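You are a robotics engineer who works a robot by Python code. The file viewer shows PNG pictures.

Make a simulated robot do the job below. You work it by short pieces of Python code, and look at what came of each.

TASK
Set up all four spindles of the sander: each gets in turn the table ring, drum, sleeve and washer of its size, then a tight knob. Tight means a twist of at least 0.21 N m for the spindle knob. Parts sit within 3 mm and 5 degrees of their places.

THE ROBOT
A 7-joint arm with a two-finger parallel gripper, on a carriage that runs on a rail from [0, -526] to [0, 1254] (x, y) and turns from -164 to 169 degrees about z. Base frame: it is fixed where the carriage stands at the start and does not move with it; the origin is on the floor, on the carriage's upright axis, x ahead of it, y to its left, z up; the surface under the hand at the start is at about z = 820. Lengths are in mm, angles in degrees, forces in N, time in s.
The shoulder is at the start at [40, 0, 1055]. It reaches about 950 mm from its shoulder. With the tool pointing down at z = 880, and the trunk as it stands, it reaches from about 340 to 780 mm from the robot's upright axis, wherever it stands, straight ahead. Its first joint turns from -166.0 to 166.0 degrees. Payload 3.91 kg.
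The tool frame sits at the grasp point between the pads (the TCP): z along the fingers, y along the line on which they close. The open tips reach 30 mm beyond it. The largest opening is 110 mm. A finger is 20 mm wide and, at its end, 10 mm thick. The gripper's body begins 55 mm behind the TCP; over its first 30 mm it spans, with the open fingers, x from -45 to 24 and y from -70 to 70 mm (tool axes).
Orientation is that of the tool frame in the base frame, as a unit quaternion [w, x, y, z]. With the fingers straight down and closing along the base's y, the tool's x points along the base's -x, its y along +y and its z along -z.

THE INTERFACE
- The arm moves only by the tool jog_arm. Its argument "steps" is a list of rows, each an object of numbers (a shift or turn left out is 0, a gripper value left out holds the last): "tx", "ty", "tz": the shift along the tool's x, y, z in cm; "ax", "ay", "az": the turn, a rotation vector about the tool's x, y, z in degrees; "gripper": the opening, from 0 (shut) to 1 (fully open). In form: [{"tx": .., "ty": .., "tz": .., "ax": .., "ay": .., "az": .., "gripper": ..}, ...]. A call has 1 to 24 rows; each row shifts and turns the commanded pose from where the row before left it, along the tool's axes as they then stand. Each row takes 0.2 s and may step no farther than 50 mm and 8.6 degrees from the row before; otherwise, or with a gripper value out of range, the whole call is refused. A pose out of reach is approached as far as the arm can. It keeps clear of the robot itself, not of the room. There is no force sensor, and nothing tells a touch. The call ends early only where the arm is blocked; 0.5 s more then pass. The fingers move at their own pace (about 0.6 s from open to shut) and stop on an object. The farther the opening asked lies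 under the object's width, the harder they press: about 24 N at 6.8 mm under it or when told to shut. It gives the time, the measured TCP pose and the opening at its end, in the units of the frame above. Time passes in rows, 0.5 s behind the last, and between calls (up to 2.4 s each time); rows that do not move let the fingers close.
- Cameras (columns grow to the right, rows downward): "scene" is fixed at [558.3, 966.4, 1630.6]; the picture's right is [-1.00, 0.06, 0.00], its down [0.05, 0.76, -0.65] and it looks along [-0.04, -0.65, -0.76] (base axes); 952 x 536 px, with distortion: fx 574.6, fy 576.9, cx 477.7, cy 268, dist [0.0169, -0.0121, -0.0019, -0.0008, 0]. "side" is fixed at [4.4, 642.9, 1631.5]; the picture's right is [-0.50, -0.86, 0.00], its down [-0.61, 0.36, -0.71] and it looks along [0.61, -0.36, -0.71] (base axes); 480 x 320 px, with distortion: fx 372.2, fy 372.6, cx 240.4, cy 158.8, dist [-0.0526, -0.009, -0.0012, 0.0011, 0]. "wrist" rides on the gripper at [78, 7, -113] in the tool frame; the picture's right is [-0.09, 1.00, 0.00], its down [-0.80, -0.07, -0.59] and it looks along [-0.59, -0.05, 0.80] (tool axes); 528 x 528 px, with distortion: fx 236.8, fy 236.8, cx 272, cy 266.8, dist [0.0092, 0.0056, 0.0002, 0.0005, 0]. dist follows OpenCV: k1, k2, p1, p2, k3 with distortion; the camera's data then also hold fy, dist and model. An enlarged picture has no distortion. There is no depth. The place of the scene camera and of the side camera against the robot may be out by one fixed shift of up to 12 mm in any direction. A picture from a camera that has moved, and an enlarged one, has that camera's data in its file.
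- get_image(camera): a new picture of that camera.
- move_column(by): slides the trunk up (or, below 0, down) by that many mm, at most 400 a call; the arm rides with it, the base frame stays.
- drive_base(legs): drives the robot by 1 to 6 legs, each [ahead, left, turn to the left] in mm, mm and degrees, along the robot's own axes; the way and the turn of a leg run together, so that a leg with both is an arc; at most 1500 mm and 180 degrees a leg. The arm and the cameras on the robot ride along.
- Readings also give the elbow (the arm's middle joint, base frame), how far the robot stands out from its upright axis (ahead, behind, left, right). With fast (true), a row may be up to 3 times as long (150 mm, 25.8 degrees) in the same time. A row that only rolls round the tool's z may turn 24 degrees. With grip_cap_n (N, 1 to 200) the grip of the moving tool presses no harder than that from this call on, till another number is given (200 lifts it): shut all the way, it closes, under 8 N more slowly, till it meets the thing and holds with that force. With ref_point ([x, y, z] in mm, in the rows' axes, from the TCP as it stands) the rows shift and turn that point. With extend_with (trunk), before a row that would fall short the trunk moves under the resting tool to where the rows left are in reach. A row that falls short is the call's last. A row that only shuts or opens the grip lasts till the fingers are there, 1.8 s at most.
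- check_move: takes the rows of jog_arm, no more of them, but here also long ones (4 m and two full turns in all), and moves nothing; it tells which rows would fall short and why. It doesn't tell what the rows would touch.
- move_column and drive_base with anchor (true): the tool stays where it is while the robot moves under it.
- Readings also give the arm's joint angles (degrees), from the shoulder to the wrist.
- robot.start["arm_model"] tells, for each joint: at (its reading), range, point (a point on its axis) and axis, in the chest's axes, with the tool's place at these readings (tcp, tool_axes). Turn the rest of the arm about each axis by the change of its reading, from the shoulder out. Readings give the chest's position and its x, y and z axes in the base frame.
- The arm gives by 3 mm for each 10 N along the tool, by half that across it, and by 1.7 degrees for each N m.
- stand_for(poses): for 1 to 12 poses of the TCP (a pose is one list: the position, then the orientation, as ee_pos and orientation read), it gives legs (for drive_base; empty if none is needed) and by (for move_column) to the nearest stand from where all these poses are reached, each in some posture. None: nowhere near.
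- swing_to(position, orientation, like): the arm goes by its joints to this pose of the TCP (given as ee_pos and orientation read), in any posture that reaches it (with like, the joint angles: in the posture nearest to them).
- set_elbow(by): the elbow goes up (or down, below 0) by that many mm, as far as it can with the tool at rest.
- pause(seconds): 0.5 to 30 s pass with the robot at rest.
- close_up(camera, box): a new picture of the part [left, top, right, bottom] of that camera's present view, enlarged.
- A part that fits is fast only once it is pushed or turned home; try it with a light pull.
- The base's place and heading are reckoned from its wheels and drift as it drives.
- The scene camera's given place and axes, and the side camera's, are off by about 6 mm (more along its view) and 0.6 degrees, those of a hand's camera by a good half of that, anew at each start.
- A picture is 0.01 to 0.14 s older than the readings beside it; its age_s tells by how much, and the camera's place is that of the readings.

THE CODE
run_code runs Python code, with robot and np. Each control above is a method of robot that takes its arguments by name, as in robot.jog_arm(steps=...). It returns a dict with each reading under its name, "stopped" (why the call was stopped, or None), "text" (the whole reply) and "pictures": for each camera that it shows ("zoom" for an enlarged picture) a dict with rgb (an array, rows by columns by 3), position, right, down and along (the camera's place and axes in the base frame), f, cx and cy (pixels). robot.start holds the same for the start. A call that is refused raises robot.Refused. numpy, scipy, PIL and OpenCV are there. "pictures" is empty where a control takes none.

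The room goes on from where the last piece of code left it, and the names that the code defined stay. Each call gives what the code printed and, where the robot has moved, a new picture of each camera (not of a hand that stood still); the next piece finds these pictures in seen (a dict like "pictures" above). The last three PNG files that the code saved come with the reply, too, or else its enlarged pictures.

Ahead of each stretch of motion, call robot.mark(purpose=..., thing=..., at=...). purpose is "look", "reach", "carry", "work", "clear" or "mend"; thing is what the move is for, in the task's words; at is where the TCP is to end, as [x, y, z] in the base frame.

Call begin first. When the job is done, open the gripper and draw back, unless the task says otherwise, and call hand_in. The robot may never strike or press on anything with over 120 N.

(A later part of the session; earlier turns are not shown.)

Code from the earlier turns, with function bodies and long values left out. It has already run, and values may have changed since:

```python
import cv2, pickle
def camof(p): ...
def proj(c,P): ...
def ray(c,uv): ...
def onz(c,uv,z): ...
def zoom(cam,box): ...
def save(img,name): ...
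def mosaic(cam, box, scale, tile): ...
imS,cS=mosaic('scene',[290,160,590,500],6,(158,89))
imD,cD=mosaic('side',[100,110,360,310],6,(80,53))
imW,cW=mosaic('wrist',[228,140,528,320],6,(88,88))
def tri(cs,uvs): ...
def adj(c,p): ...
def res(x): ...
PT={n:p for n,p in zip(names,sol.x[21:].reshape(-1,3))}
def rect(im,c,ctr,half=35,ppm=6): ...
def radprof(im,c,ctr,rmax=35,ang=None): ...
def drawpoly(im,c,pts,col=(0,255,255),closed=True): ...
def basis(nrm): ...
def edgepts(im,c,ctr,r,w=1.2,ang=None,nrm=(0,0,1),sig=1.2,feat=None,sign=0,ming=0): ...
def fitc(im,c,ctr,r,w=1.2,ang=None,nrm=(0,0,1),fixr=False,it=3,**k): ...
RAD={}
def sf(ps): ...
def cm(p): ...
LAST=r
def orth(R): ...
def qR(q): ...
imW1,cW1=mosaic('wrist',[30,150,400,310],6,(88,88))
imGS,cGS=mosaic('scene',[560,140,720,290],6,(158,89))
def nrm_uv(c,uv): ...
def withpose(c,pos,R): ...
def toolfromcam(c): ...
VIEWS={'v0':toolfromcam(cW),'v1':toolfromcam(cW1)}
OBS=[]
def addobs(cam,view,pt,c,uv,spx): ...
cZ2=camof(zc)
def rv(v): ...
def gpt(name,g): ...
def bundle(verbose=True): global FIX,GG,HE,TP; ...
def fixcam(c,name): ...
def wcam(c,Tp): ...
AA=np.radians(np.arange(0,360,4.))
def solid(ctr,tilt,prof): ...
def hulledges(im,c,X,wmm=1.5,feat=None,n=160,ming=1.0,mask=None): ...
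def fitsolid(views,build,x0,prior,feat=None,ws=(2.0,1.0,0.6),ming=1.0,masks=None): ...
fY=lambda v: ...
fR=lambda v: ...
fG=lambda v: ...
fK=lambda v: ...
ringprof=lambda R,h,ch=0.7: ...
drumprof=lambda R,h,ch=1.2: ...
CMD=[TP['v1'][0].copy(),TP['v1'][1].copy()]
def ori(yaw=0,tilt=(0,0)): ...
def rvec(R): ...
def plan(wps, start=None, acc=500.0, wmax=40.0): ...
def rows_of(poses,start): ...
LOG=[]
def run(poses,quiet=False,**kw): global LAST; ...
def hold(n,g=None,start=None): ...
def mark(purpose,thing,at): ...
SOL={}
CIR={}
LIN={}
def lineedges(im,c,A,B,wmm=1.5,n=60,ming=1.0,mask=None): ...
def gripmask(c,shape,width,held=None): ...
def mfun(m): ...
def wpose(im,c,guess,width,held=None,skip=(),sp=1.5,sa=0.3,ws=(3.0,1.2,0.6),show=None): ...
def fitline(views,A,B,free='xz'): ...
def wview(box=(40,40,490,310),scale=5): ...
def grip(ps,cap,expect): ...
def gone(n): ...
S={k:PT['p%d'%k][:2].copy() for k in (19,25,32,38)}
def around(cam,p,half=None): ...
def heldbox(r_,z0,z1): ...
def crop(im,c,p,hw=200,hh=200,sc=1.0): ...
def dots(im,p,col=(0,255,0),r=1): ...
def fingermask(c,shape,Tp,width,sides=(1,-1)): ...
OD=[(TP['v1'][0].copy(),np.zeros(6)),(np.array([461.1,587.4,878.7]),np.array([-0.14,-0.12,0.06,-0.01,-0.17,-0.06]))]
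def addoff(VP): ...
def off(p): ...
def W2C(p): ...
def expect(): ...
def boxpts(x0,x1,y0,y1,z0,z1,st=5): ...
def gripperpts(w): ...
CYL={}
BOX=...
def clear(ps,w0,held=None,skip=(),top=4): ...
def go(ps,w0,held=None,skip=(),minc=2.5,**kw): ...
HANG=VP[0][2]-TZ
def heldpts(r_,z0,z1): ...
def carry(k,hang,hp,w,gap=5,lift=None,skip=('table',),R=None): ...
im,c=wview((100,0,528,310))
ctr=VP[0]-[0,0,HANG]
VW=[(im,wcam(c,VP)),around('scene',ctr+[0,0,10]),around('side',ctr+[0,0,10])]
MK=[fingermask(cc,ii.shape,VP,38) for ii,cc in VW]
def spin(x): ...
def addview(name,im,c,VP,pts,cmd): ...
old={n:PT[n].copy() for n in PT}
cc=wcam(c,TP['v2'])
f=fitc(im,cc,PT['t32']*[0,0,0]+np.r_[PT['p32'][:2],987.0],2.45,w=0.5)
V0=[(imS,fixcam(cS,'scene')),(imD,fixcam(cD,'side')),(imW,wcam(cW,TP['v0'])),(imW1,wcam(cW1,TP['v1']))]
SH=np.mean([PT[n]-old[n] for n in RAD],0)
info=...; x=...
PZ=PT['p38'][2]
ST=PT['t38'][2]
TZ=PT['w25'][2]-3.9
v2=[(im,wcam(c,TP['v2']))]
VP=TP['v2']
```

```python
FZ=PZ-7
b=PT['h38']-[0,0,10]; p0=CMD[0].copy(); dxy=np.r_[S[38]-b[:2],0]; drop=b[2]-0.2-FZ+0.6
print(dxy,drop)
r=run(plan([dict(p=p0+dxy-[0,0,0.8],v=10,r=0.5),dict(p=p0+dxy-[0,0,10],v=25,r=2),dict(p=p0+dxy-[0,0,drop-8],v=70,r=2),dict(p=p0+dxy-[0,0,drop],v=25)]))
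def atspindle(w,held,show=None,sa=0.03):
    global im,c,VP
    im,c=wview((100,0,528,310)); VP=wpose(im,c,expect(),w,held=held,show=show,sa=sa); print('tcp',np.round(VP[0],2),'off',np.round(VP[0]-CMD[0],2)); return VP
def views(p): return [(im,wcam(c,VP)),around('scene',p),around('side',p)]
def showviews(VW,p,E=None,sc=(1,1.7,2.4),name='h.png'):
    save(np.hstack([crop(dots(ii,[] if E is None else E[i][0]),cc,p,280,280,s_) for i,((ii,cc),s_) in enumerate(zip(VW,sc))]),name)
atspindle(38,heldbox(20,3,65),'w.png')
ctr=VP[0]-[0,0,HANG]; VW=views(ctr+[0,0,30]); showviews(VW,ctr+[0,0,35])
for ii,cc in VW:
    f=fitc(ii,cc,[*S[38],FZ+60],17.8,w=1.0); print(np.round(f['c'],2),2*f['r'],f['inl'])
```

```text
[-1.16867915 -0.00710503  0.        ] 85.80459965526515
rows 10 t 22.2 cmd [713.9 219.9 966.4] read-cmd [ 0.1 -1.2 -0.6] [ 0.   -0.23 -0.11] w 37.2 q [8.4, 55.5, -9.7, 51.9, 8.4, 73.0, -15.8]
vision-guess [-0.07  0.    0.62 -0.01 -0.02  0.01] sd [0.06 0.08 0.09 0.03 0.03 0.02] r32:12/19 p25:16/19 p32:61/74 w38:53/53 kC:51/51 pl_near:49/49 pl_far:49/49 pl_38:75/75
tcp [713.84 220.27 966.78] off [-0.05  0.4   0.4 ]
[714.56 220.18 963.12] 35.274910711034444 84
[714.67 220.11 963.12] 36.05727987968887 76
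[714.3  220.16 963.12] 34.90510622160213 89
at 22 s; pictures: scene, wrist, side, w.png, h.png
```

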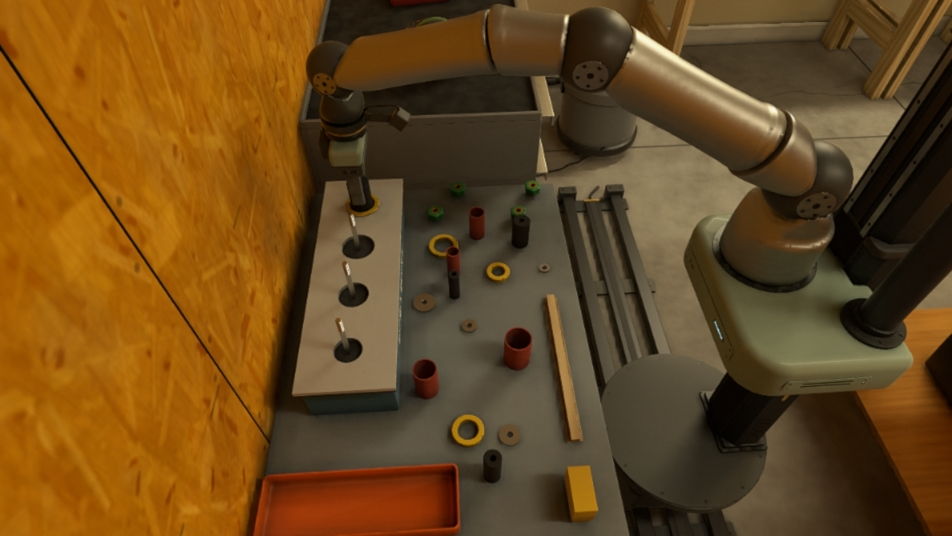

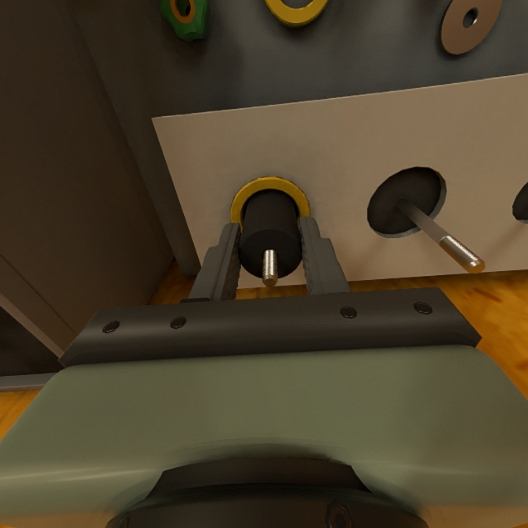

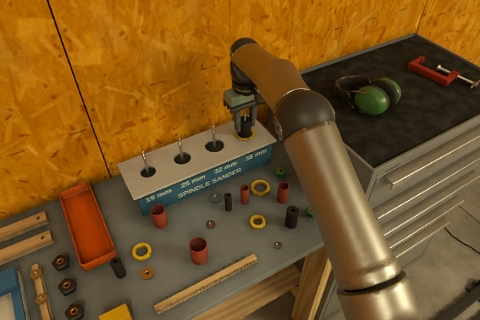

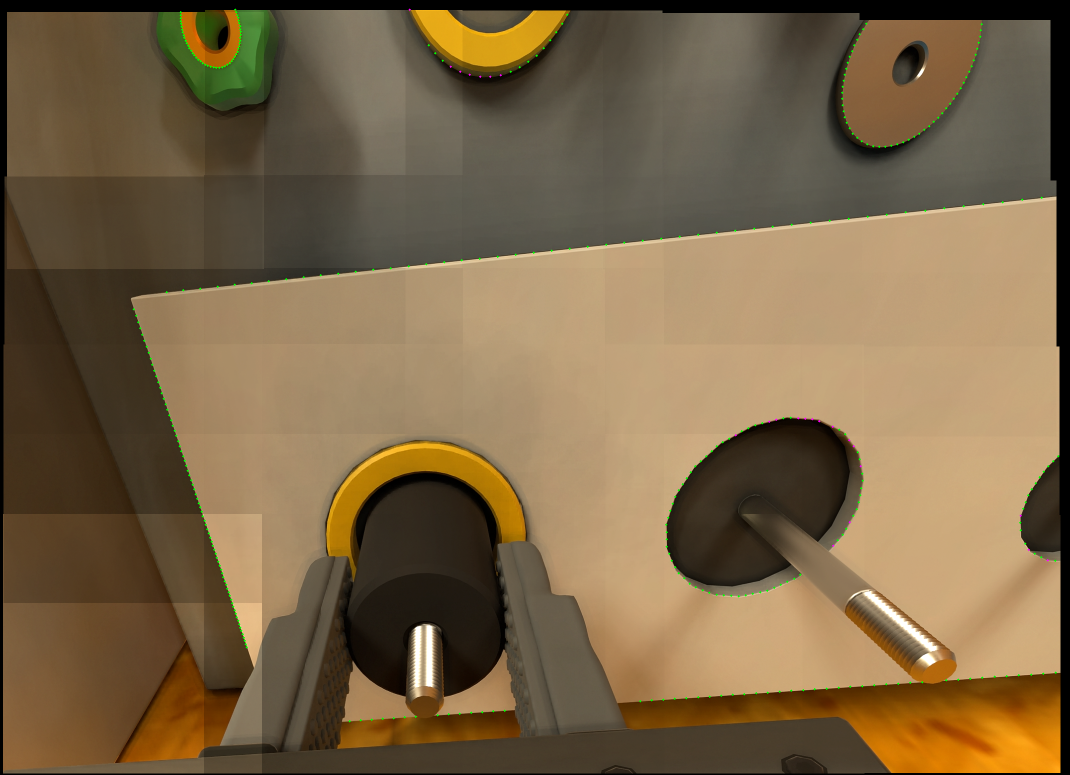

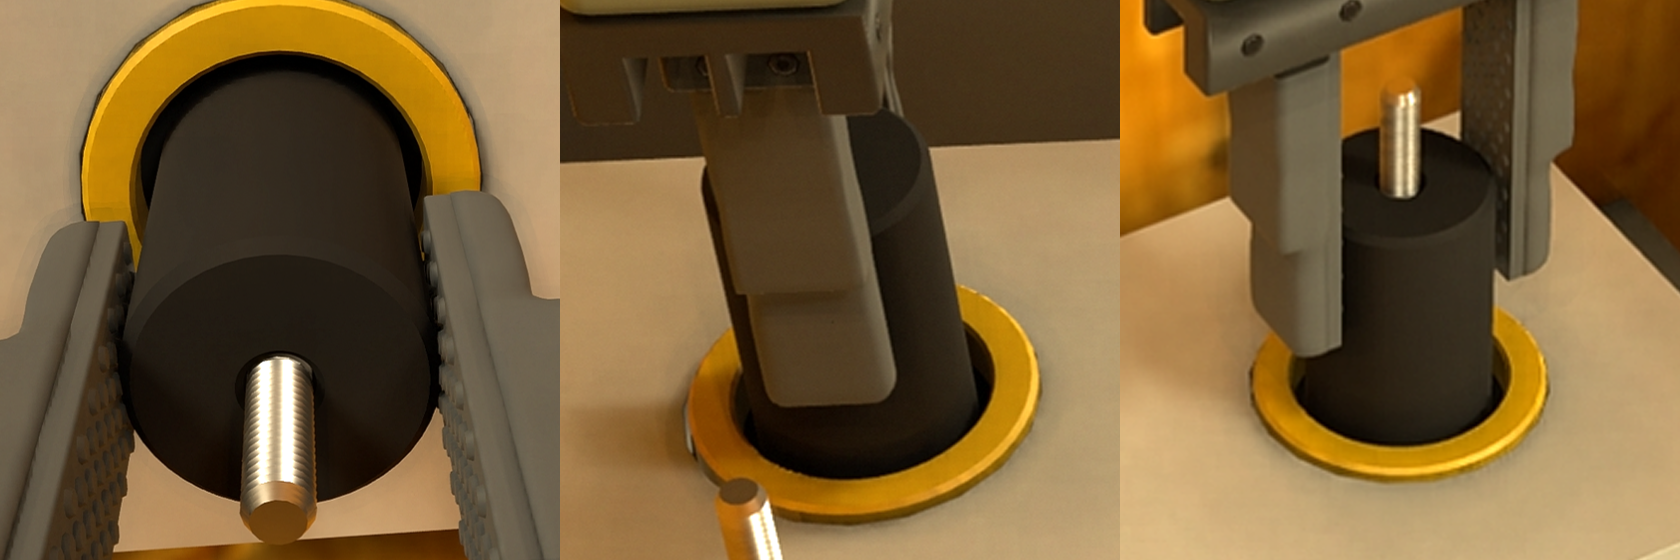

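```python
CYL['D38']=(*S[38],19,963.2)
def leave_to(G,gopen,gnew,R=None,rise=30,hover=85,back=70,vdown=110):
    p0=CMD[0].copy()
    return hold(2,gopen)+plan([dict(p=p0+[0,0,rise],v=120,r=20),dict(p=p0+[-back,0,rise+25],r=40),dict(p=G+[0,0,hover],g=gnew,R=R,r=45),dict(p=G,v=vdown)])
def attable(w,held,skip,show=None):
    global im,c,VP
    im,c=wview(); VP=wpose(im,c,expect(),w,held=held,skip=skip,show=show,sa=0.04); addoff(VP); print('tcp',np.round(VP[0],2),'off',np.round(OD[-1][1],2))
Gs=W2C([*PT['sl38b'][:2],879.4-22+30])
ps=leave_to(Gs,54,58)
assert clear(ps,38)>2.5
mark('reach','38 mm sleeve',Gs)
r=grip(ps,12,42.2)
attable(42,heldbox(22,6,68),('sl38',))
gone('sl38'); CYL.pop('sl38')
HANG=VP[0][2]-TZ
ctr=np.r_[PT['sl38b'][:2],TZ]; x,info,E=fitsolid([(im,wcam(c,VP))],lambda x:solid(x[:3],(0,0),[(21.13,0.15),(21.13,59)]),ctr,[3,3,0.1],fR,masks=[mfun(gripmask(c,im.shape,42))]); print('in hand',np.round(x-VP[0],2),info)
mark('carry','38 mm sleeve',[*S[38],FZ+HANG])
p0=CMD[0].copy(); inh=np.r_[(x-VP[0])[:2],0]
tgt=W2C(np.r_[S[38],963.1+7+HANG]-inh); zt=ST+HANG+14
d=np.r_[tgt[:2]-p0[:2],0]; d/=np.linalg.norm(d)
ps=plan([dict(p=[*p0[:2],1010],v=200,r=70),dict(p=np.r_[(tgt-d*80)[:2],zt+5],r=40),dict(p=np.r_[tgt[:2],zt],r=14),dict(p=tgt,v=90)])
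hp=[(21.1*np.cos(a),21.1*np.sin(a),z) for a in AA[::3] for z in np.linspace(HANG-59,HANG,6)]
r=go(ps,42,hp,skip=('table',))
atspindle(42,heldbox(22,6,68)); addoff(VP)
ctr=VP[0]-[0,0,HANG]+inh; VW=views(ctr+[0,0,10]); MK=[fingermask(cc,ii.shape,VP,42) for ii,cc in VW]
def held3(build,ctr,ft,**k):
    for tag,sel in (('wrist',[0]),('fixed',[1,2]),('all',[0,1,2])):
        x,info,E=fitsolid([VW[i] for i in sel],build,[*ctr,0,0],[3,3,0.3 if tag=='wrist' else 3,0.4,0.4],ft,masks=[MK[i] for i in sel],**k); print(tag,np.round(x,2),info)
    return x,E
x,E=held3(lambda x:solid(x[:3],x[3:5],[(21.13,0.15),(21.13,59)]),ctr,fR); print(S[38])
showviews(VW,ctr+[0,0,15],E)
```

```text
clear: [('D38', 7.9), ('sl38', 7.9), ('s38', 22.9), ('sander', 26.3)]
rows 20 t 27.3 cmd [464.6 496.2 887.3] read-cmd [-0.2 -0.6 -1. ] [ 0.    0.11 -0.11] w 41.4 q [-22.1, 28.6, -6.3, 118.0, 5.4, 33.8, 12.6]
vision-guess [-0.45  0.59  0.06  0.01  0.01  0.03] sd [0.05 0.12 0.09 0.03 0.04 0.02] r19:63/65 sl19:9/9 r25:36/37 dr25:18/20 r32:8/12 w32:80/80 strip_a:68/96 strip_b:94/94
tcp [463.56 496.66 887.46] off [-1.03  0.48  0.2   0.02 -0.12 -0.03]
in hand [  0.34   0.05 -67.18] [(111, 111)]
clear: [('D38', 7.1), ('s38', 13.4), ('strip', 36.5), ('s32', 45.2)]
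rows 15 t 30.7 cmd [ 714.   219.8 1037.4] read-cmd [-0.7 -1.3 -1.8] [ 0.    0.11 -0.11] w 41.1 q [8.0, 53.7, -11.8, 44.5, 9.5, 82.6, -15.9]
vision-guess [-1.61  0.26 -0.72 -0.02  0.05  0.02] sd [0.11 0.1  0.1  0.03 0.03 0.02] r32:21/38 p25:71/74 p32:71/76 w38:78/80 kC:80/80 pl_near:63/63 pl_far:49/49 pl_38:78/78
tcp [ 712.54  220.34 1036.47] off [-1.49  0.57 -0.94]
wrist [712.54 220.53 969.05   0.25   0.6 ] [(111, 111)]
fixed [712.4  220.94 968.93   0.58   0.61] [(109, 127), (37, 82)]
all [712.6  220.65 969.05   0.36   0.5 ] [(111, 111), (85, 116), (31, 73)]
[714.50005221 220.13581549]
at 31 s; pictures: scene, wrist, side, h.png
```

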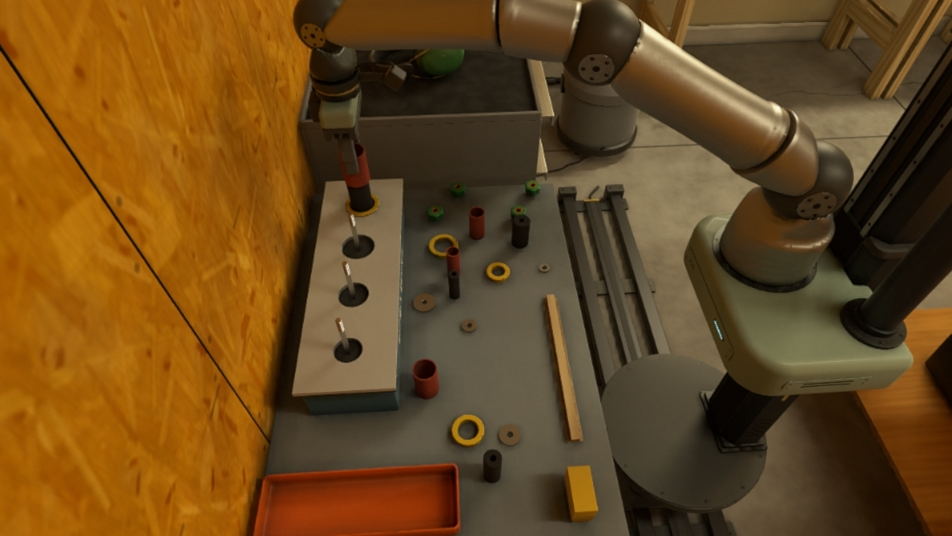

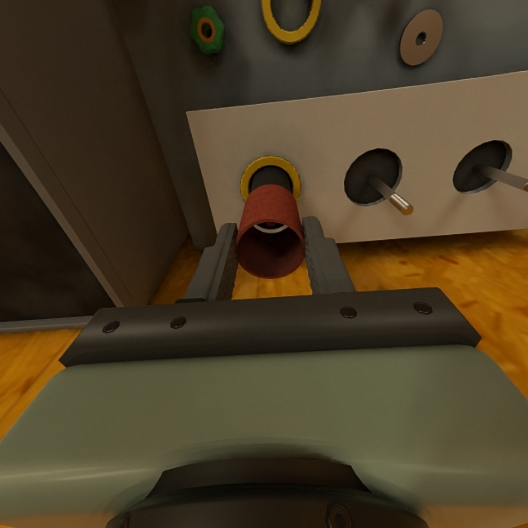

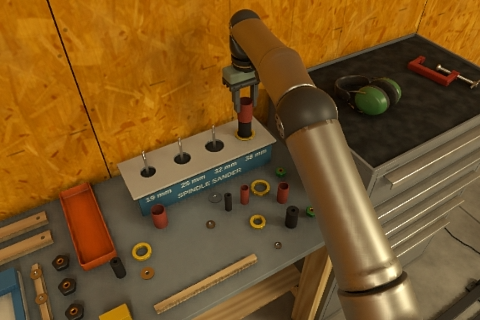

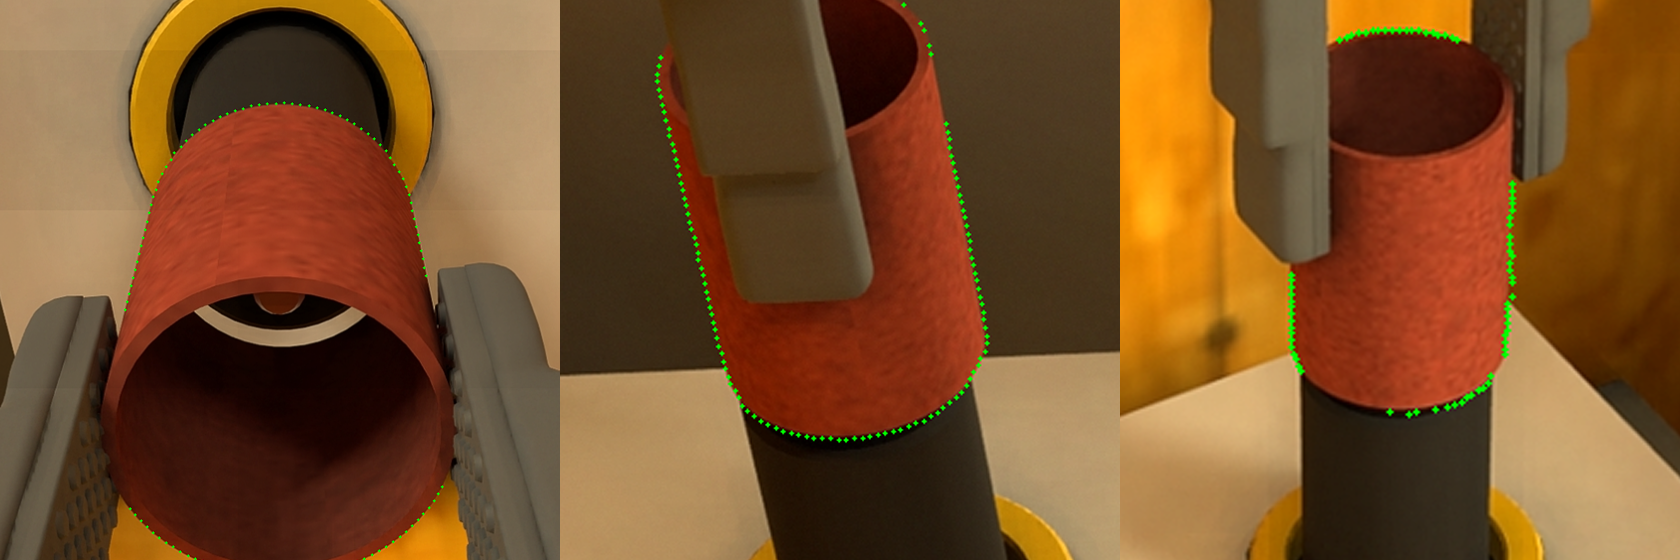

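```python
def corrected(b,tilt,target):
    # new commanded pose that takes the point b (world, riding with the tool) to target and undoes tilt
    dR=rv([-tilt[0],-tilt[1],0]); b=np.array(b,float); arm=VP[0]-b
    return CMD[0]+(np.array(target)+dR@arm-VP[0]),dR@CMD[1]
p1,R1=corrected([712.55,220.6,969.0],(0.3,0.5),[*S[38],964.8])
r=run(plan([dict(p=p1,R=R1,v=15)]))
atspindle(42,heldbox(22,6,68)); addoff(VP)
ctr=np.r_[S[38],964.8]; VW=views(ctr+[0,0,10]); MK=[fingermask(cc,ii.shape,VP,42) for ii,cc in VW]
x,E=held3(lambda x:solid(x[:3],x[3:5],[(21.13,0.15),(21.13,59)]),ctr,fR); print(S[38])
print([ (np.round(l[2]-l[0],1).tolist()) for l in LOG]); print(LAST['text'])
```

```text
rows 2 t 31.6 cmd [ 715.4  219.7 1033.2] read-cmd [-0.7 -0.2 -0.8] [0.19 0.04 0.  ] w 41.1 q [8.0, 53.6, -11.8, 45.2, 9.6, 81.5, -16.0]
vision-guess [-0.67  0.96  0.93  0.02  0.03  0.  ] sd [0.09 0.1  0.11 0.03 0.03 0.02] r32:14/33 p25:74/75 p32:54/75 w38:57/67 kC:80/80 pl_near:62/62 pl_far:48/48 pl_38:80/80
tcp [ 713.99  221.08 1033.54] off [-1.41  1.42  0.33]
wrist [714.68 220.92 965.53   0.01   0.66] [(110, 110)]
fixed [714.3  220.82 965.44   0.38   0.37] [(108, 126), (58, 78)]
all [714.45 221.02 966.35   0.1   -0.05] [(109, 110), (98, 123), (37, 54)]
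[714.50005221 220.13581549]
[[-0.3, -1.4, -0.6], [0.1, -2.2, -1.2], [0.5, -0.6, -0.9], [0.9, -0.3, 1.5], [-0.6, -0.2, -1.1], [0.4, -0.4, -1.0], [0.1, -1.2, -0.6], [-0.2, -0.6, -1.0], [-0.7, -1.3, -1.8], [-0.7, -0.2, -0.8]]
t: 31.6
ee_pos: [714.7, 219.5, 1032.4]
orientation: [0.004, 0.0, 1.0, -0.001]
gripper_width: 41.1
joint angles: [8.0, 53.6, -11.8, 45.2, 9.6, 81.5, -16.0]
elbow: [366.1, 311.8, 1251.9]
joints allow a turn about the tool's z of: [200.0, -170.0]
trunk travel left (down, up): [-500.0, 90.0]
robot x, y, heading: [0.4, 367.5, 0.9]
stands out: [761.0, 209.0, 1101.0, 1101.0]
chest position: [-0.6, 363.8, 1054.7]
chest axes: [[1.0, 0.0063, 0.0001], [-0.0063, 1.0, 0.0], [-0.0001, 0.0, 1.0]]
at 32 s; pictures: scene, wrist, side, 360_zoom.png, 361_zoom.png, 362_zoom.png
```

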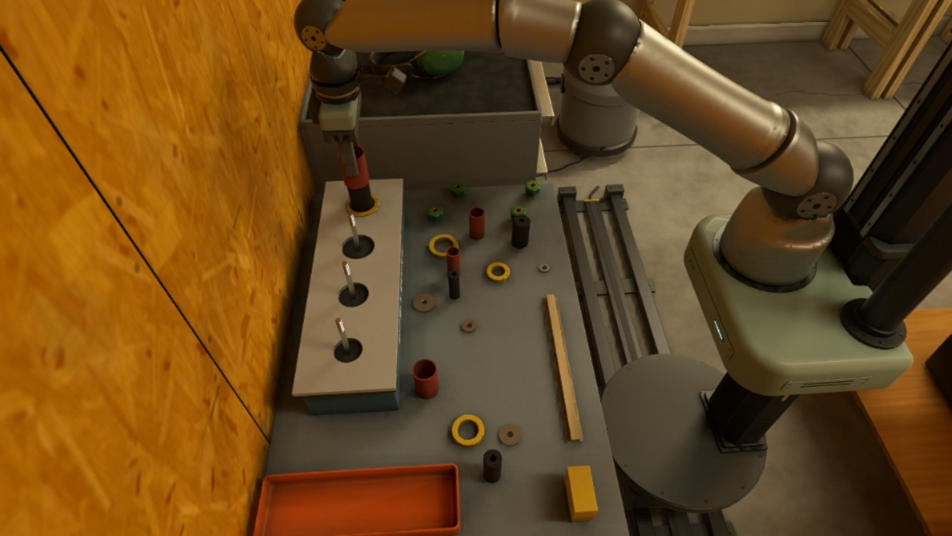

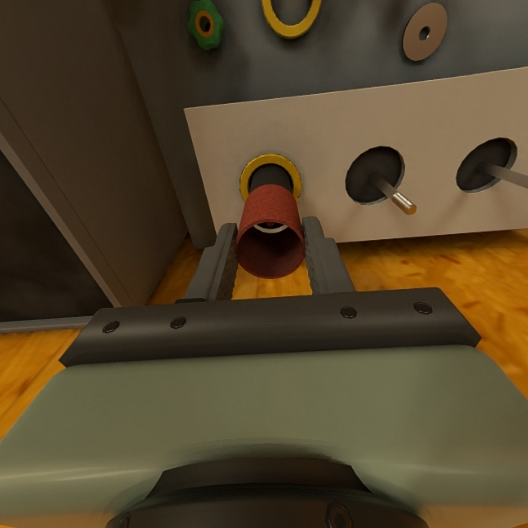

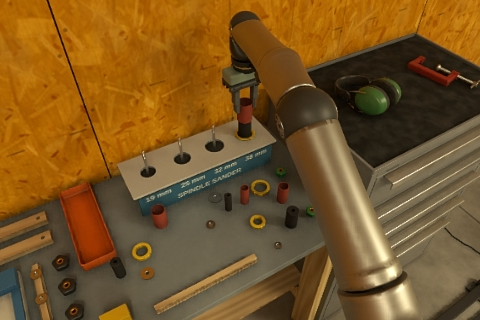

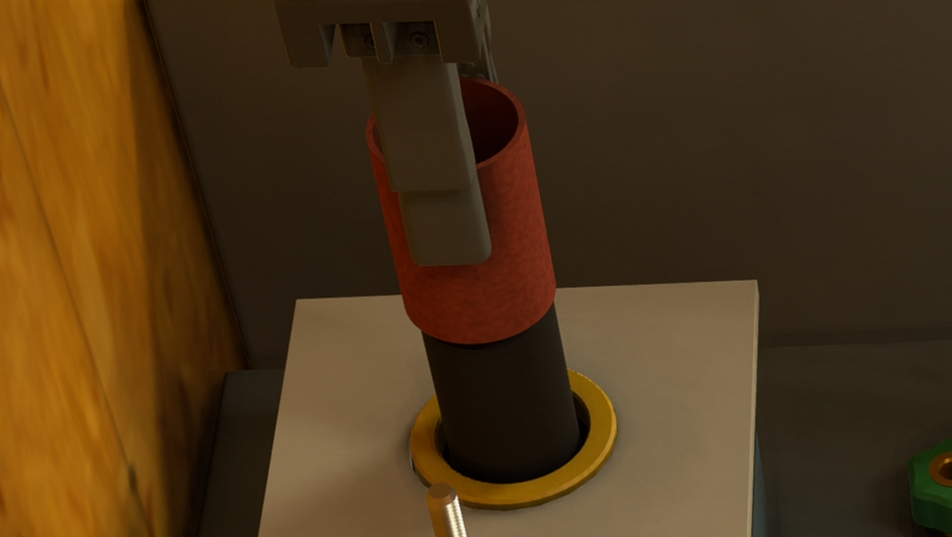

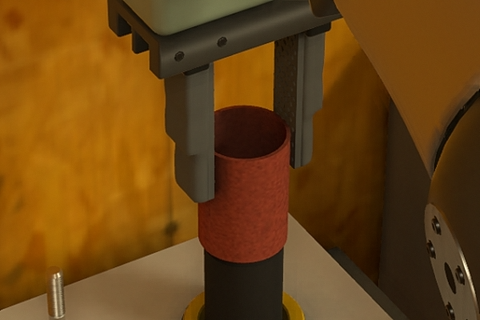

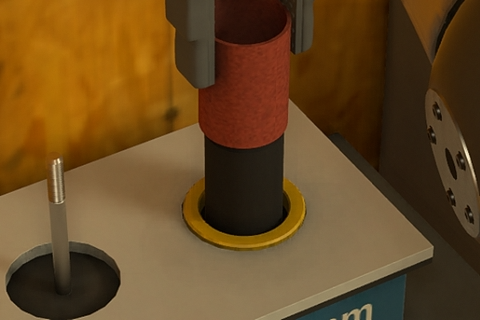

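```python
p0=CMD[0].copy(); dxy=np.array([0,-0.7,0]); drop=965.8-FZ+0.6
r=run(plan([dict(p=p0+dxy-[0,0,1.2],v=10,r=0.5),dict(p=p0+dxy-[0,0,9],v=20,r=2),dict(p=p0+dxy-[0,0,drop-14],v=60,r=2),dict(p=p0+dxy-[0,0,drop],v=22)]))
atspindle(42,heldbox(22,6,68))
ctr=np.r_[S[38],FZ]; VW=views(ctr+[0,0,40])
def topcheck(k,z,r_):
    out=[]
    for ii,cc in VW:
        f=fitc(ii,cc,[*S[k],z],r_,w=1.0); out.append(None if f is None else (np.round(f['c'][:2]-S[k],2).tolist(),round(2*f['r'],2),f['inl']))
    print(out)
topcheck(38,FZ+59,21.1)
def small(VW,p,E=None,sc=(0.7,1.2,1.7),name='h.png',h=200):
    save(np.hstack([crop(dots(ii,[] if E is None else E[i][0]),cc,p,h,h,s_) for i,((ii,cc),s_) in enumerate(zip(VW,sc))]),name)
small(VW,ctr+[0,0,40])
```

```text
rows 10 t 33.9 cmd [715.4 219.  969.9] read-cmd [-0.9 -1.4 -0.4] [-0.16  0.16 -0.12] w 41.1 q [7.6, 55.4, -11.4, 51.7, 9.5, 73.1, -16.4]
vision-guess [ 0.28 -1.06  0.52 -0.03  0.03  0.04] sd [0.11 0.08 0.1  0.03 0.03 0.02] r32:0/15 p25:18/20 p32:63/75 w38:51/51 kC:44/46 pl_near:49/49 pl_far:37/51 pl_38:71/71
tcp [714.16 219.12 970.23] off [-1.24  0.16  0.3 ]
[([0.04, -1.15], np.float64(42.28), 105), ([0.44, 0.33], np.float64(41.46), 65), ([0.91, 0.4], np.float64(41.58), 67)]
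at 34 s; pictures: scene, wrist, side, h.png
```

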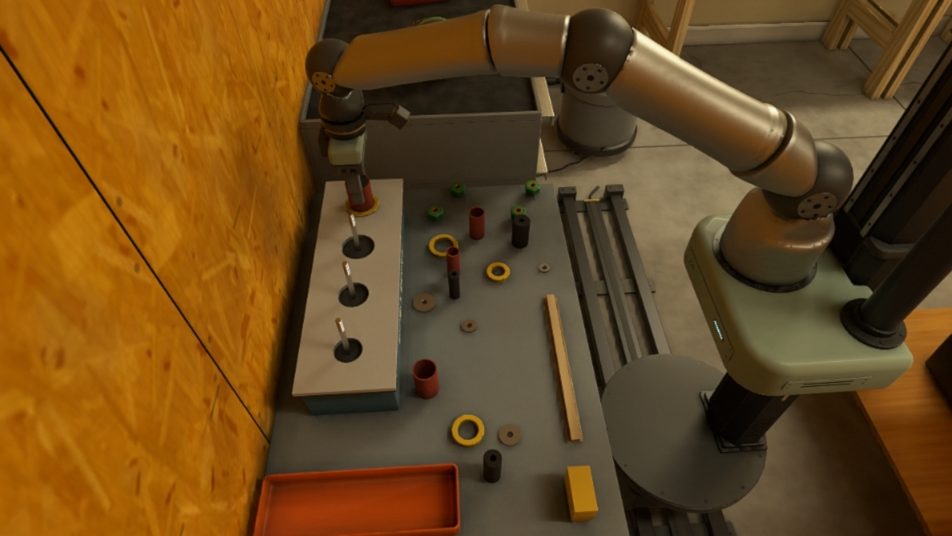

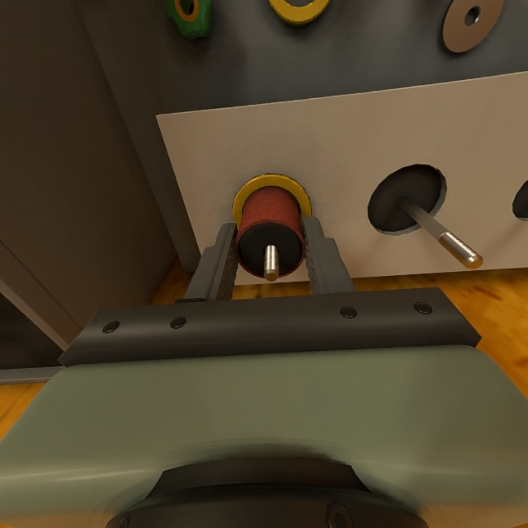

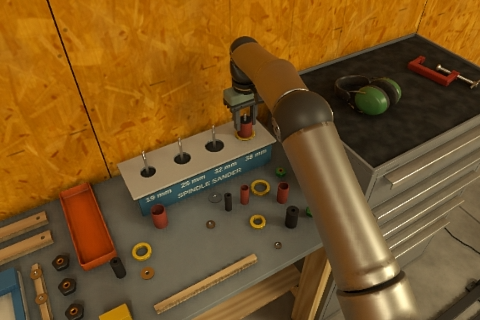

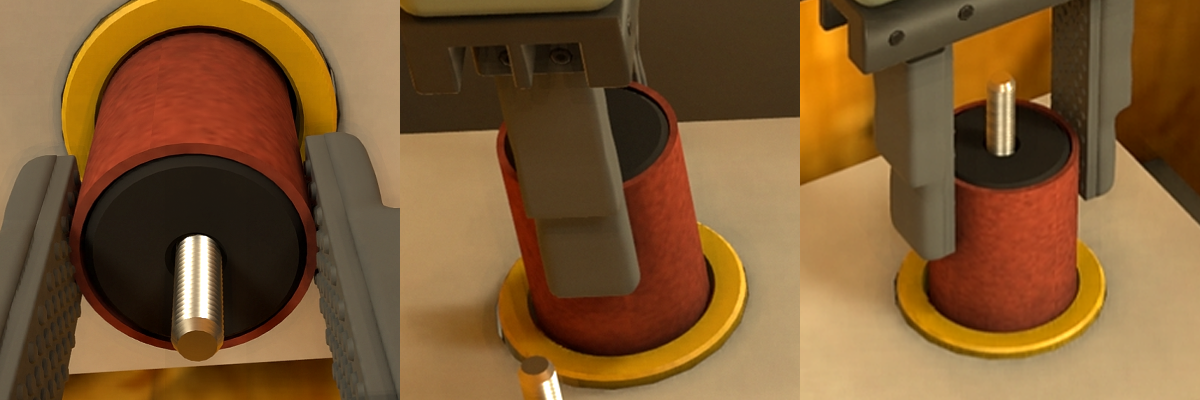

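```python
def intool(c,Tp): return withpose(c,Tp[1].T@(c['pos']-Tp[0]),c['R']@Tp[1])
zb=around('scene',VP[0]+[35,0,75]); save(crop(*zb,VP[0]+[35,0,75],250,250,1.5)*1.8,'h.png'); print(proj(zb[1],VP[0]+[35,0,75]))
ca=intool(fixcam(cGS,'scene'),TP['v1']); cb=intool(fixcam(cZ2,'scene'),TP['v0'])
print(tri([ca,cb],[(274,243),(314,14)]))
cc_=intool(zb[1],VP)
o=np.ascontiguousarray(np.clip(zb[0]*1.8,0,255).astype(np.uint8)); o2=np.ascontiguousarray(np.clip(imGS*1.8,0,255).astype(np.uint8))
for oo,cx_ in ((o,cc_),(o2,ca)):
    drawpoly(oo,cx_,[(-45,20,-65),(-23,20,-65),(-23,20,-115),(-45,20,-115)])
    drawpoly(oo,cx_,[(-23,55,-55),(23,55,-55),(23,55,-70),(-23,55,-70)],(255,0,0))
save(np.hstack([crop(o,zb[1],VP[0]+[25,0,75],250,250,1.5),o2[:500,150:800]]),'h.png')
```

```text
[[475.15581122 268.20372749]]
[-43.06612909  13.5024637  -58.59159554]
at 34 s; pictures: h.png
```

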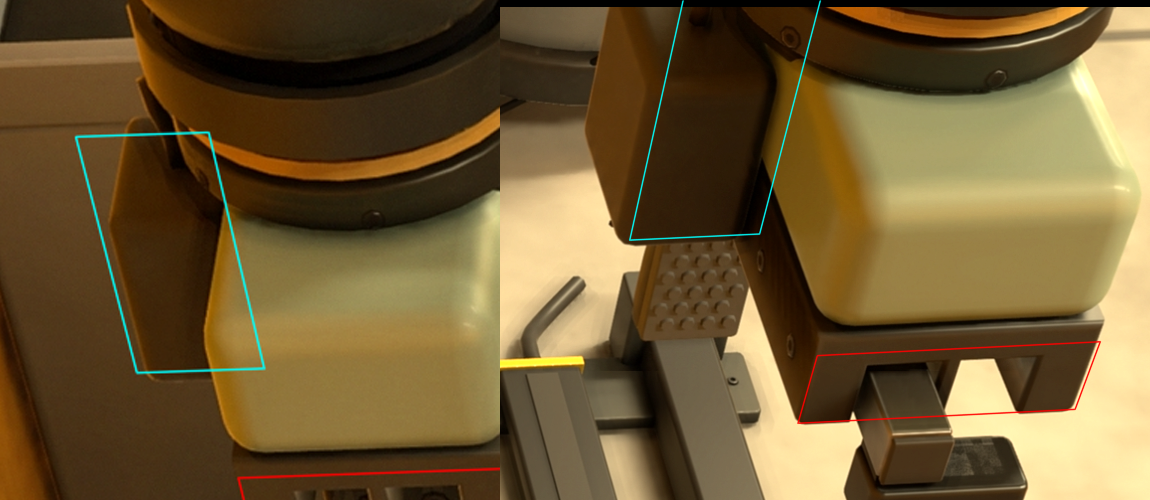

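```python
BODY=np.vstack([boxpts(-23.5,23.5,-56,56,-55,-105),boxpts(-45,-24,-15,15,-58,-110,3),boxpts(62,106,-14,28,-98,-145),boxpts(24,70,-5,15,-115,-140),
  np.array([(46*np.cos(a),46*np.sin(a),z) for a in AA[::3] for z in range(-105,-170,-10)]),np.array([(58*np.cos(a),58*np.sin(a),z) for a in AA[::3] for z in range(-175,-240,-10)])])
BOX['sander']=(643.8,785,155,586,910.1); BOX['table']=(343,835,85,1500,TZ)
CYL['D38']=(*S[38],21.1,963.2)
RC=rv([-0.05,0.1,0.05])   # small constant orientation trim
Rw=RC@ori(0,(0,-6)); upw=-ori(0,(0,-6))[:,2]
tipw=np.r_[PT['w38'][:2],TZ+1.0]
Gw=W2C(tipw+upw*30)
p0=CMD[0].copy()
ps=hold(2,56)+plan([dict(p=p0+[0,0,28],v=120,r=20),dict(p=p0+[-70,0,50],r=40),dict(p=Gw+[-12,0,125],g=50,R=Rw,r=50),dict(p=Gw+[-2,0,20],v=140,r=10),dict(p=Gw+[0,0,1.5],v=50)])
assert clear(ps,42,skip=('table',))>2.5
mark('reach','38 mm washer',Gw)
r=run(ps)
attable(50,None,())
print('tip',np.round(VP[0]+VP[1][:,2]*30,2),'want',np.round(tipw,2))
save(cv2.resize(np.clip(im[600:1350,700:1650]*1.4,0,255).astype(np.uint8),None,fx=0.55,fy=0.55,interpolation=cv2.INTER_AREA),'h.png')
```

```text
clear: [('sander', 4.6), ('w38', 5.5), ('D38', 6.7), ('s38', 23.7)]
rows 16 t 37.7 cmd [609.4 375.7 852.8] read-cmd [ 0.1  0.1 -1.8] [-0.06 -0.06 -0.17] w 50.4 q [-7.7, 43.7, -9.4, 96.6, 10.9, 34.5, -7.0]
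vision-guess [ 1.35 -0.28 -0.44 -0.02 -0.01  0.01] sd [0.05 0.05 0.09 0.03 0.03 0.03] dr19:68/74 sl19:73/73 r32:20/27 sl19:77/79 w25:77/78 w38:78/78
tcp [609.23 376.78 852.26] off [-0.17  1.04 -0.52  0.04 -0.09 -0.04]
tip [612.36 376.77 822.42] want [611.01 377.06 821.36]
at 38 s; pictures: scene, wrist, side, h.png
```

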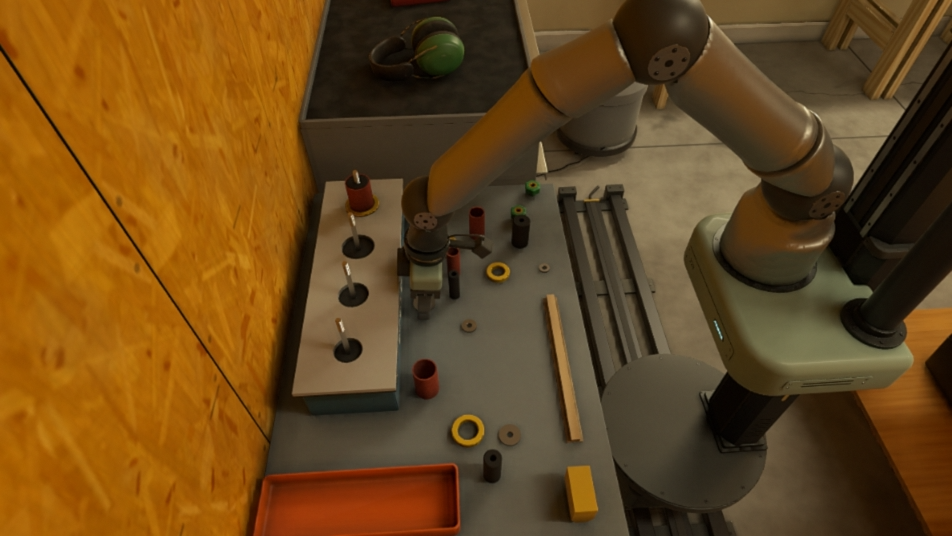

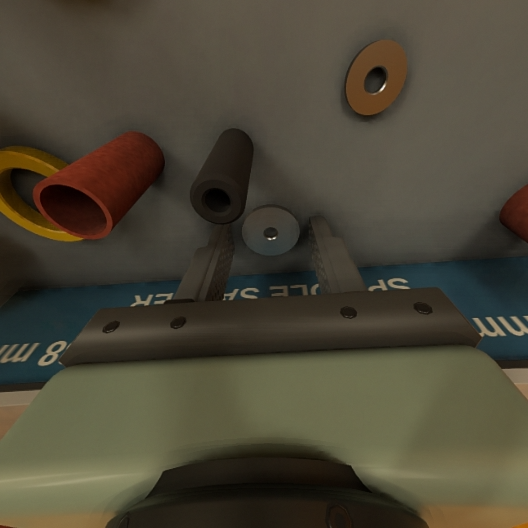

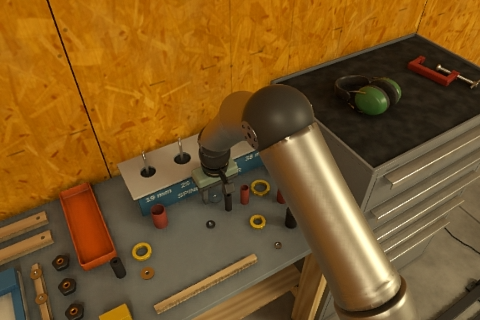

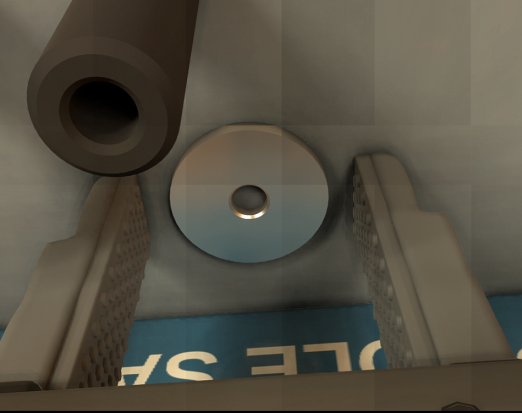

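```python
r=grip(plan([dict(p=CMD[0]+[-0.6,0.3,-1.1],v=15)]),12,38)
attable(37,heldbox(20,24,33),('w38',))
def washerinhand(k,ctr,cc):
    # top face of the washer: outer rim and the hole's chamfer
    f=fitc(im,cc,ctr,k/2,w=1.2); return f
f=washerinhand(38,PT['w38'],wcam(c,VP)); print(np.round(f['c'],2),2*f['r'],f['inl'])
INH=VP[1].T@(f['c']-VP[0]); print('washer top centre in tool',np.round(INH,2))
gone('w38'); CYL.pop('w38')
def carry2(k,ztop,hp,w,R=None,lift=1000,over=14,drift=(0,0),skip=('table',),inh=None,**kw):
    # brings the point INH of the tool to over spindle k at height ztop
    p0=CMD[0].copy(); R=CMD[1] if R is None else R; inh=INH if inh is None else inh
    tgt=W2C(np.r_[S[k],ztop]-(rv(off(np.r_[S[k],1020])[3:])@R)@inh); zt=tgt[2]+over
    d=np.r_[tgt[:2]-p0[:2],0]; L=np.linalg.norm(d); d/=L
    ps=plan([dict(p=p0+[drift[0]*0.15,drift[1]*0.15,18],v=80,r=10),dict(p=[p0[0]+drift[0],p0[1]+drift[1],lift],v=200,r=60),dict(p=np.r_[(tgt-d*min(70,L*0.45))[:2],zt+4],R=R,r=40),dict(p=np.r_[tgt[:2],zt],r=12),dict(p=tgt,v=60)])
    return go(ps,w,hp,skip=skip,**kw)
mark('carry','38 mm washer',[*S[38],994])
r=carry2(38,ST+4+4,heldpts(19,27,31),37,drift=(-8,0))
def washercheck(k,w):
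    global VW,MK,E
    atspindle(w,heldbox(k/2+1,23,34)); addoff(VP)
    top=VP[0]+VP[1]@INH; VW=views(top); MK=[fingermask(cc,ii.shape,VP,w) for ii,cc in VW]
    f=fitc(im,VW[0][1],top,k/2,w=1.0); print('expected top',np.round(top,2),'wrist',np.round(f['c'],2),round(2*f['r'],2),f['inl'])
    x,E=held3(lambda x:solid(x[:3],x[3:5],[(k/2,0),(k/2,-3.9)]),top,None,ws=(1.2,0.7,0.5)); print(S[k]); small(VW,top,None,sc=(0.9,1.8,2.6)); return f,x
f,x=washercheck(38,37)
```

```text
rows 3 t 39.1 cmd [608.8 376.  851.7] read-cmd [ 0.1 -0.2  1. ] [ 0.06 -0.17 -0.16] w 36.8 q [-7.6, 43.6, -9.2, 96.9, 11.0, 34.3, -7.2]
vision-guess [-0.27 -0.07  0.92  0.01 -0.01 -0.01] sd [0.05 0.06 0.09 0.03 0.04 0.03] dr19:73/73 sl19:74/74 r32:20/26 sl19:79/79 w25:80/80
tcp [608.12 377.06 852.16] off [-0.68  1.02  0.48  0.05 -0.11 -0.05]
[610.96 376.9  824.26] 38.04532630275545 96
washer top centre in tool [ 0.09 -0.16 28.04]
clear: [('s38', 5.1), ('sander', 6.5), ('dr19', 22.9), ('D38', 27.0)]
rows 12 t 41.9 cmd [ 712.7  219.4 1023.2] read-cmd [ 0.3 -1.  -1.7] [ 0.06 -0.17 -0.16] w 37.0 q [7.8, 48.8, -10.8, 56.1, 10.2, 70.0, -17.2]
vision-guess [ 1.35  0.15  0.15 -0.    0.01  0.01] sd [0.12 0.1  0.12 0.03 0.03 0.02] r32:5/10 p25:50/62 p32:55/69 kC:20/20 pl_near:39/57 pl_far:49/49 pl_38:89/89
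tcp [ 713.07  220.43 1023.1 ] off [ 0.37  1.   -0.1 ]
expected top [715.85 220.29 995.2 ] wrist [715.89 220.29 995.2 ] 37.95 107
wrist [715.82 220.3  995.2   -0.03   0.  ] [(114, 115)]
fixed [715.13 220.24 995.63  -0.26  -0.11] [(71, 72), (64, 69)]
all [715.14 220.41 995.82  -0.21  -0.29] [(63, 112), (69, 70), (59, 68)]
[714.50005221 220.13581549]
at 42 s; pictures: scene, wrist, side, h.png
```

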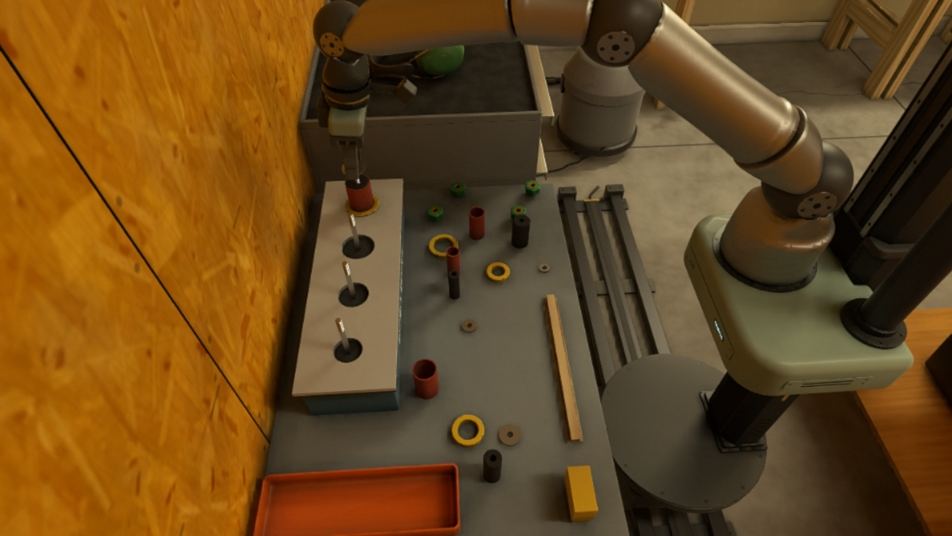

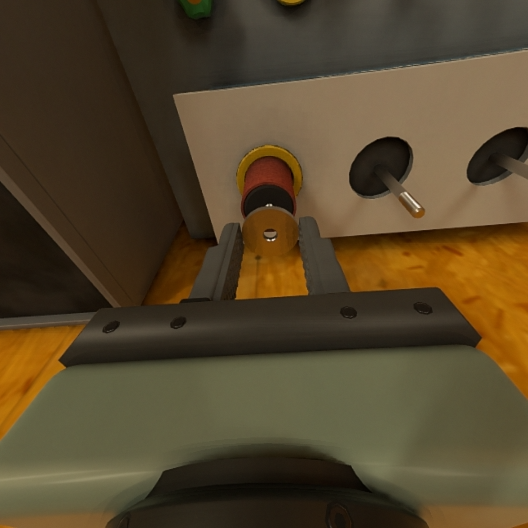

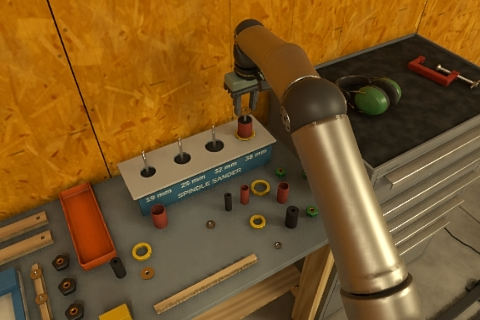

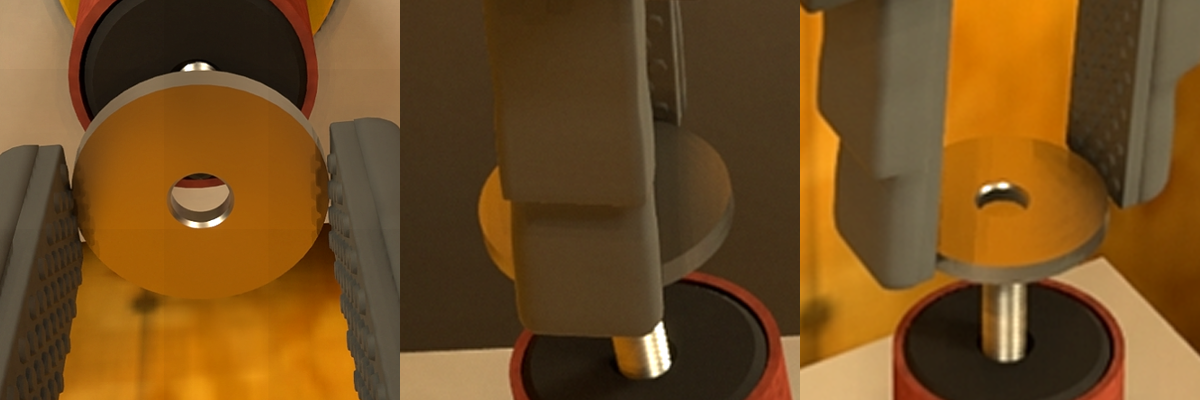

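```python
def lower(b,k,zend,slow=8,vmid=50,first=1.5):
    p0=CMD[0].copy(); dxy=np.r_[S[k]-np.array(b[:2]),0]; drop=b[2]-zend; print('correct',np.round(dxy,2),'drop',round(drop,2))
    w=[dict(p=p0+dxy-[0,0,first],v=12,r=0.7),dict(p=p0+dxy-[0,0,first+slow],v=20,r=2)]
    if drop>first+slow+12: w.append(dict(p=p0+dxy-[0,0,drop-8],v=vmid,r=2))
    return run(plan(w+[dict(p=p0+dxy-[0,0,drop],v=22)]))
r=lower([715.3,220.3,995.5],38,967.2)
atspindle(37,heldbox(20,23,34)); top=VP[0]+VP[1]@INH; print(np.round(top,2)); VW=views(top); topcheck(38,967.1,19); small(VW,top,None,sc=(0.9,1.8,2.6))
# knob outline: angle and profile
def knobangle(im_,cc,top,r_=14.0):
    a=np.radians(np.arange(0,360,2.)); rs=np.arange(12.5,17.5,0.1)
    return None
def knobpts(x,Rl=16.0,zlo=-14.5,zhi=-2.5):
    a=np.radians(x[3]+np.arange(6)*60); rr=3.5; P=[]
    for aa in a:
        for b_ in np.radians(np.arange(-60,61,15)): P.append([(Rl-rr)*np.cos(aa)+rr*np.cos(aa+b_),(Rl-rr)*np.sin(aa)+rr*np.sin(aa+b_)])
    P=np.array(P); return np.vstack([np.c_[P,np.full(len(P),z)] for z in (zlo,zhi)])+x[:3]
KA={}
for n in 'ABCD':
    x,info,E=fitsolid(V0[:3],lambda x:knobpts(np.r_[PT['k'+n],x[0]],x[1],x[2],x[3]),[90,16,-14.5,-2.5],[20,1,3,3],fG); print(n,np.round(PT['k'+n],2),np.round(x,2),info); KA[n]=x[0]
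```

```text
correct [-0.8  -0.16  0.  ] drop 28.3
rows 7 t 43.7 cmd [711.9 219.3 994.9] read-cmd [-0.1 -0.9 -0.3] [ 0.06 -0.17 -0.16] w 37.0 q [7.9, 49.7, -10.5, 58.8, 10.4, 66.3, -17.6]
vision-guess [ 0.94 -0.6   0.52 -0.01  0.01  0.01] sd [0.11 0.09 0.13 0.03 0.03 0.03] p25:31/40 p32:45/65 kC:2/11 pl_near:52/52 pl_far:47/47 pl_38:82/82
tcp [712.29 219.74 995.26] off [0.39 0.46 0.36]
[715.07 219.58 967.36]
[([0.76, -0.56], np.float64(38.1), 102), ([0.01, -1.52], np.float64(38.12), 90), ([0.64, -0.95], np.float64(38.24), 88)]
A [542.84 108.42 843.27] [ 82.36  15.81 -14.09  -1.92] [(134, 158), (124, 152), (137, 157)]
B [392.74 113.63 843.31] [ 88.08  15.83 -14.12  -1.74] [(116, 145), (144, 156), (132, 160)]
C [588.68 172.77 843.29] [ 92.7   15.87 -14.06  -2.15] [(132, 153), (122, 149), (134, 159)]
D [428.79 182.89 843.32] [ 87.48  15.73 -14.23  -2.05] [(79, 113), (123, 142), (115, 146)]
at 44 s; pictures: scene, wrist, side, h.png
```

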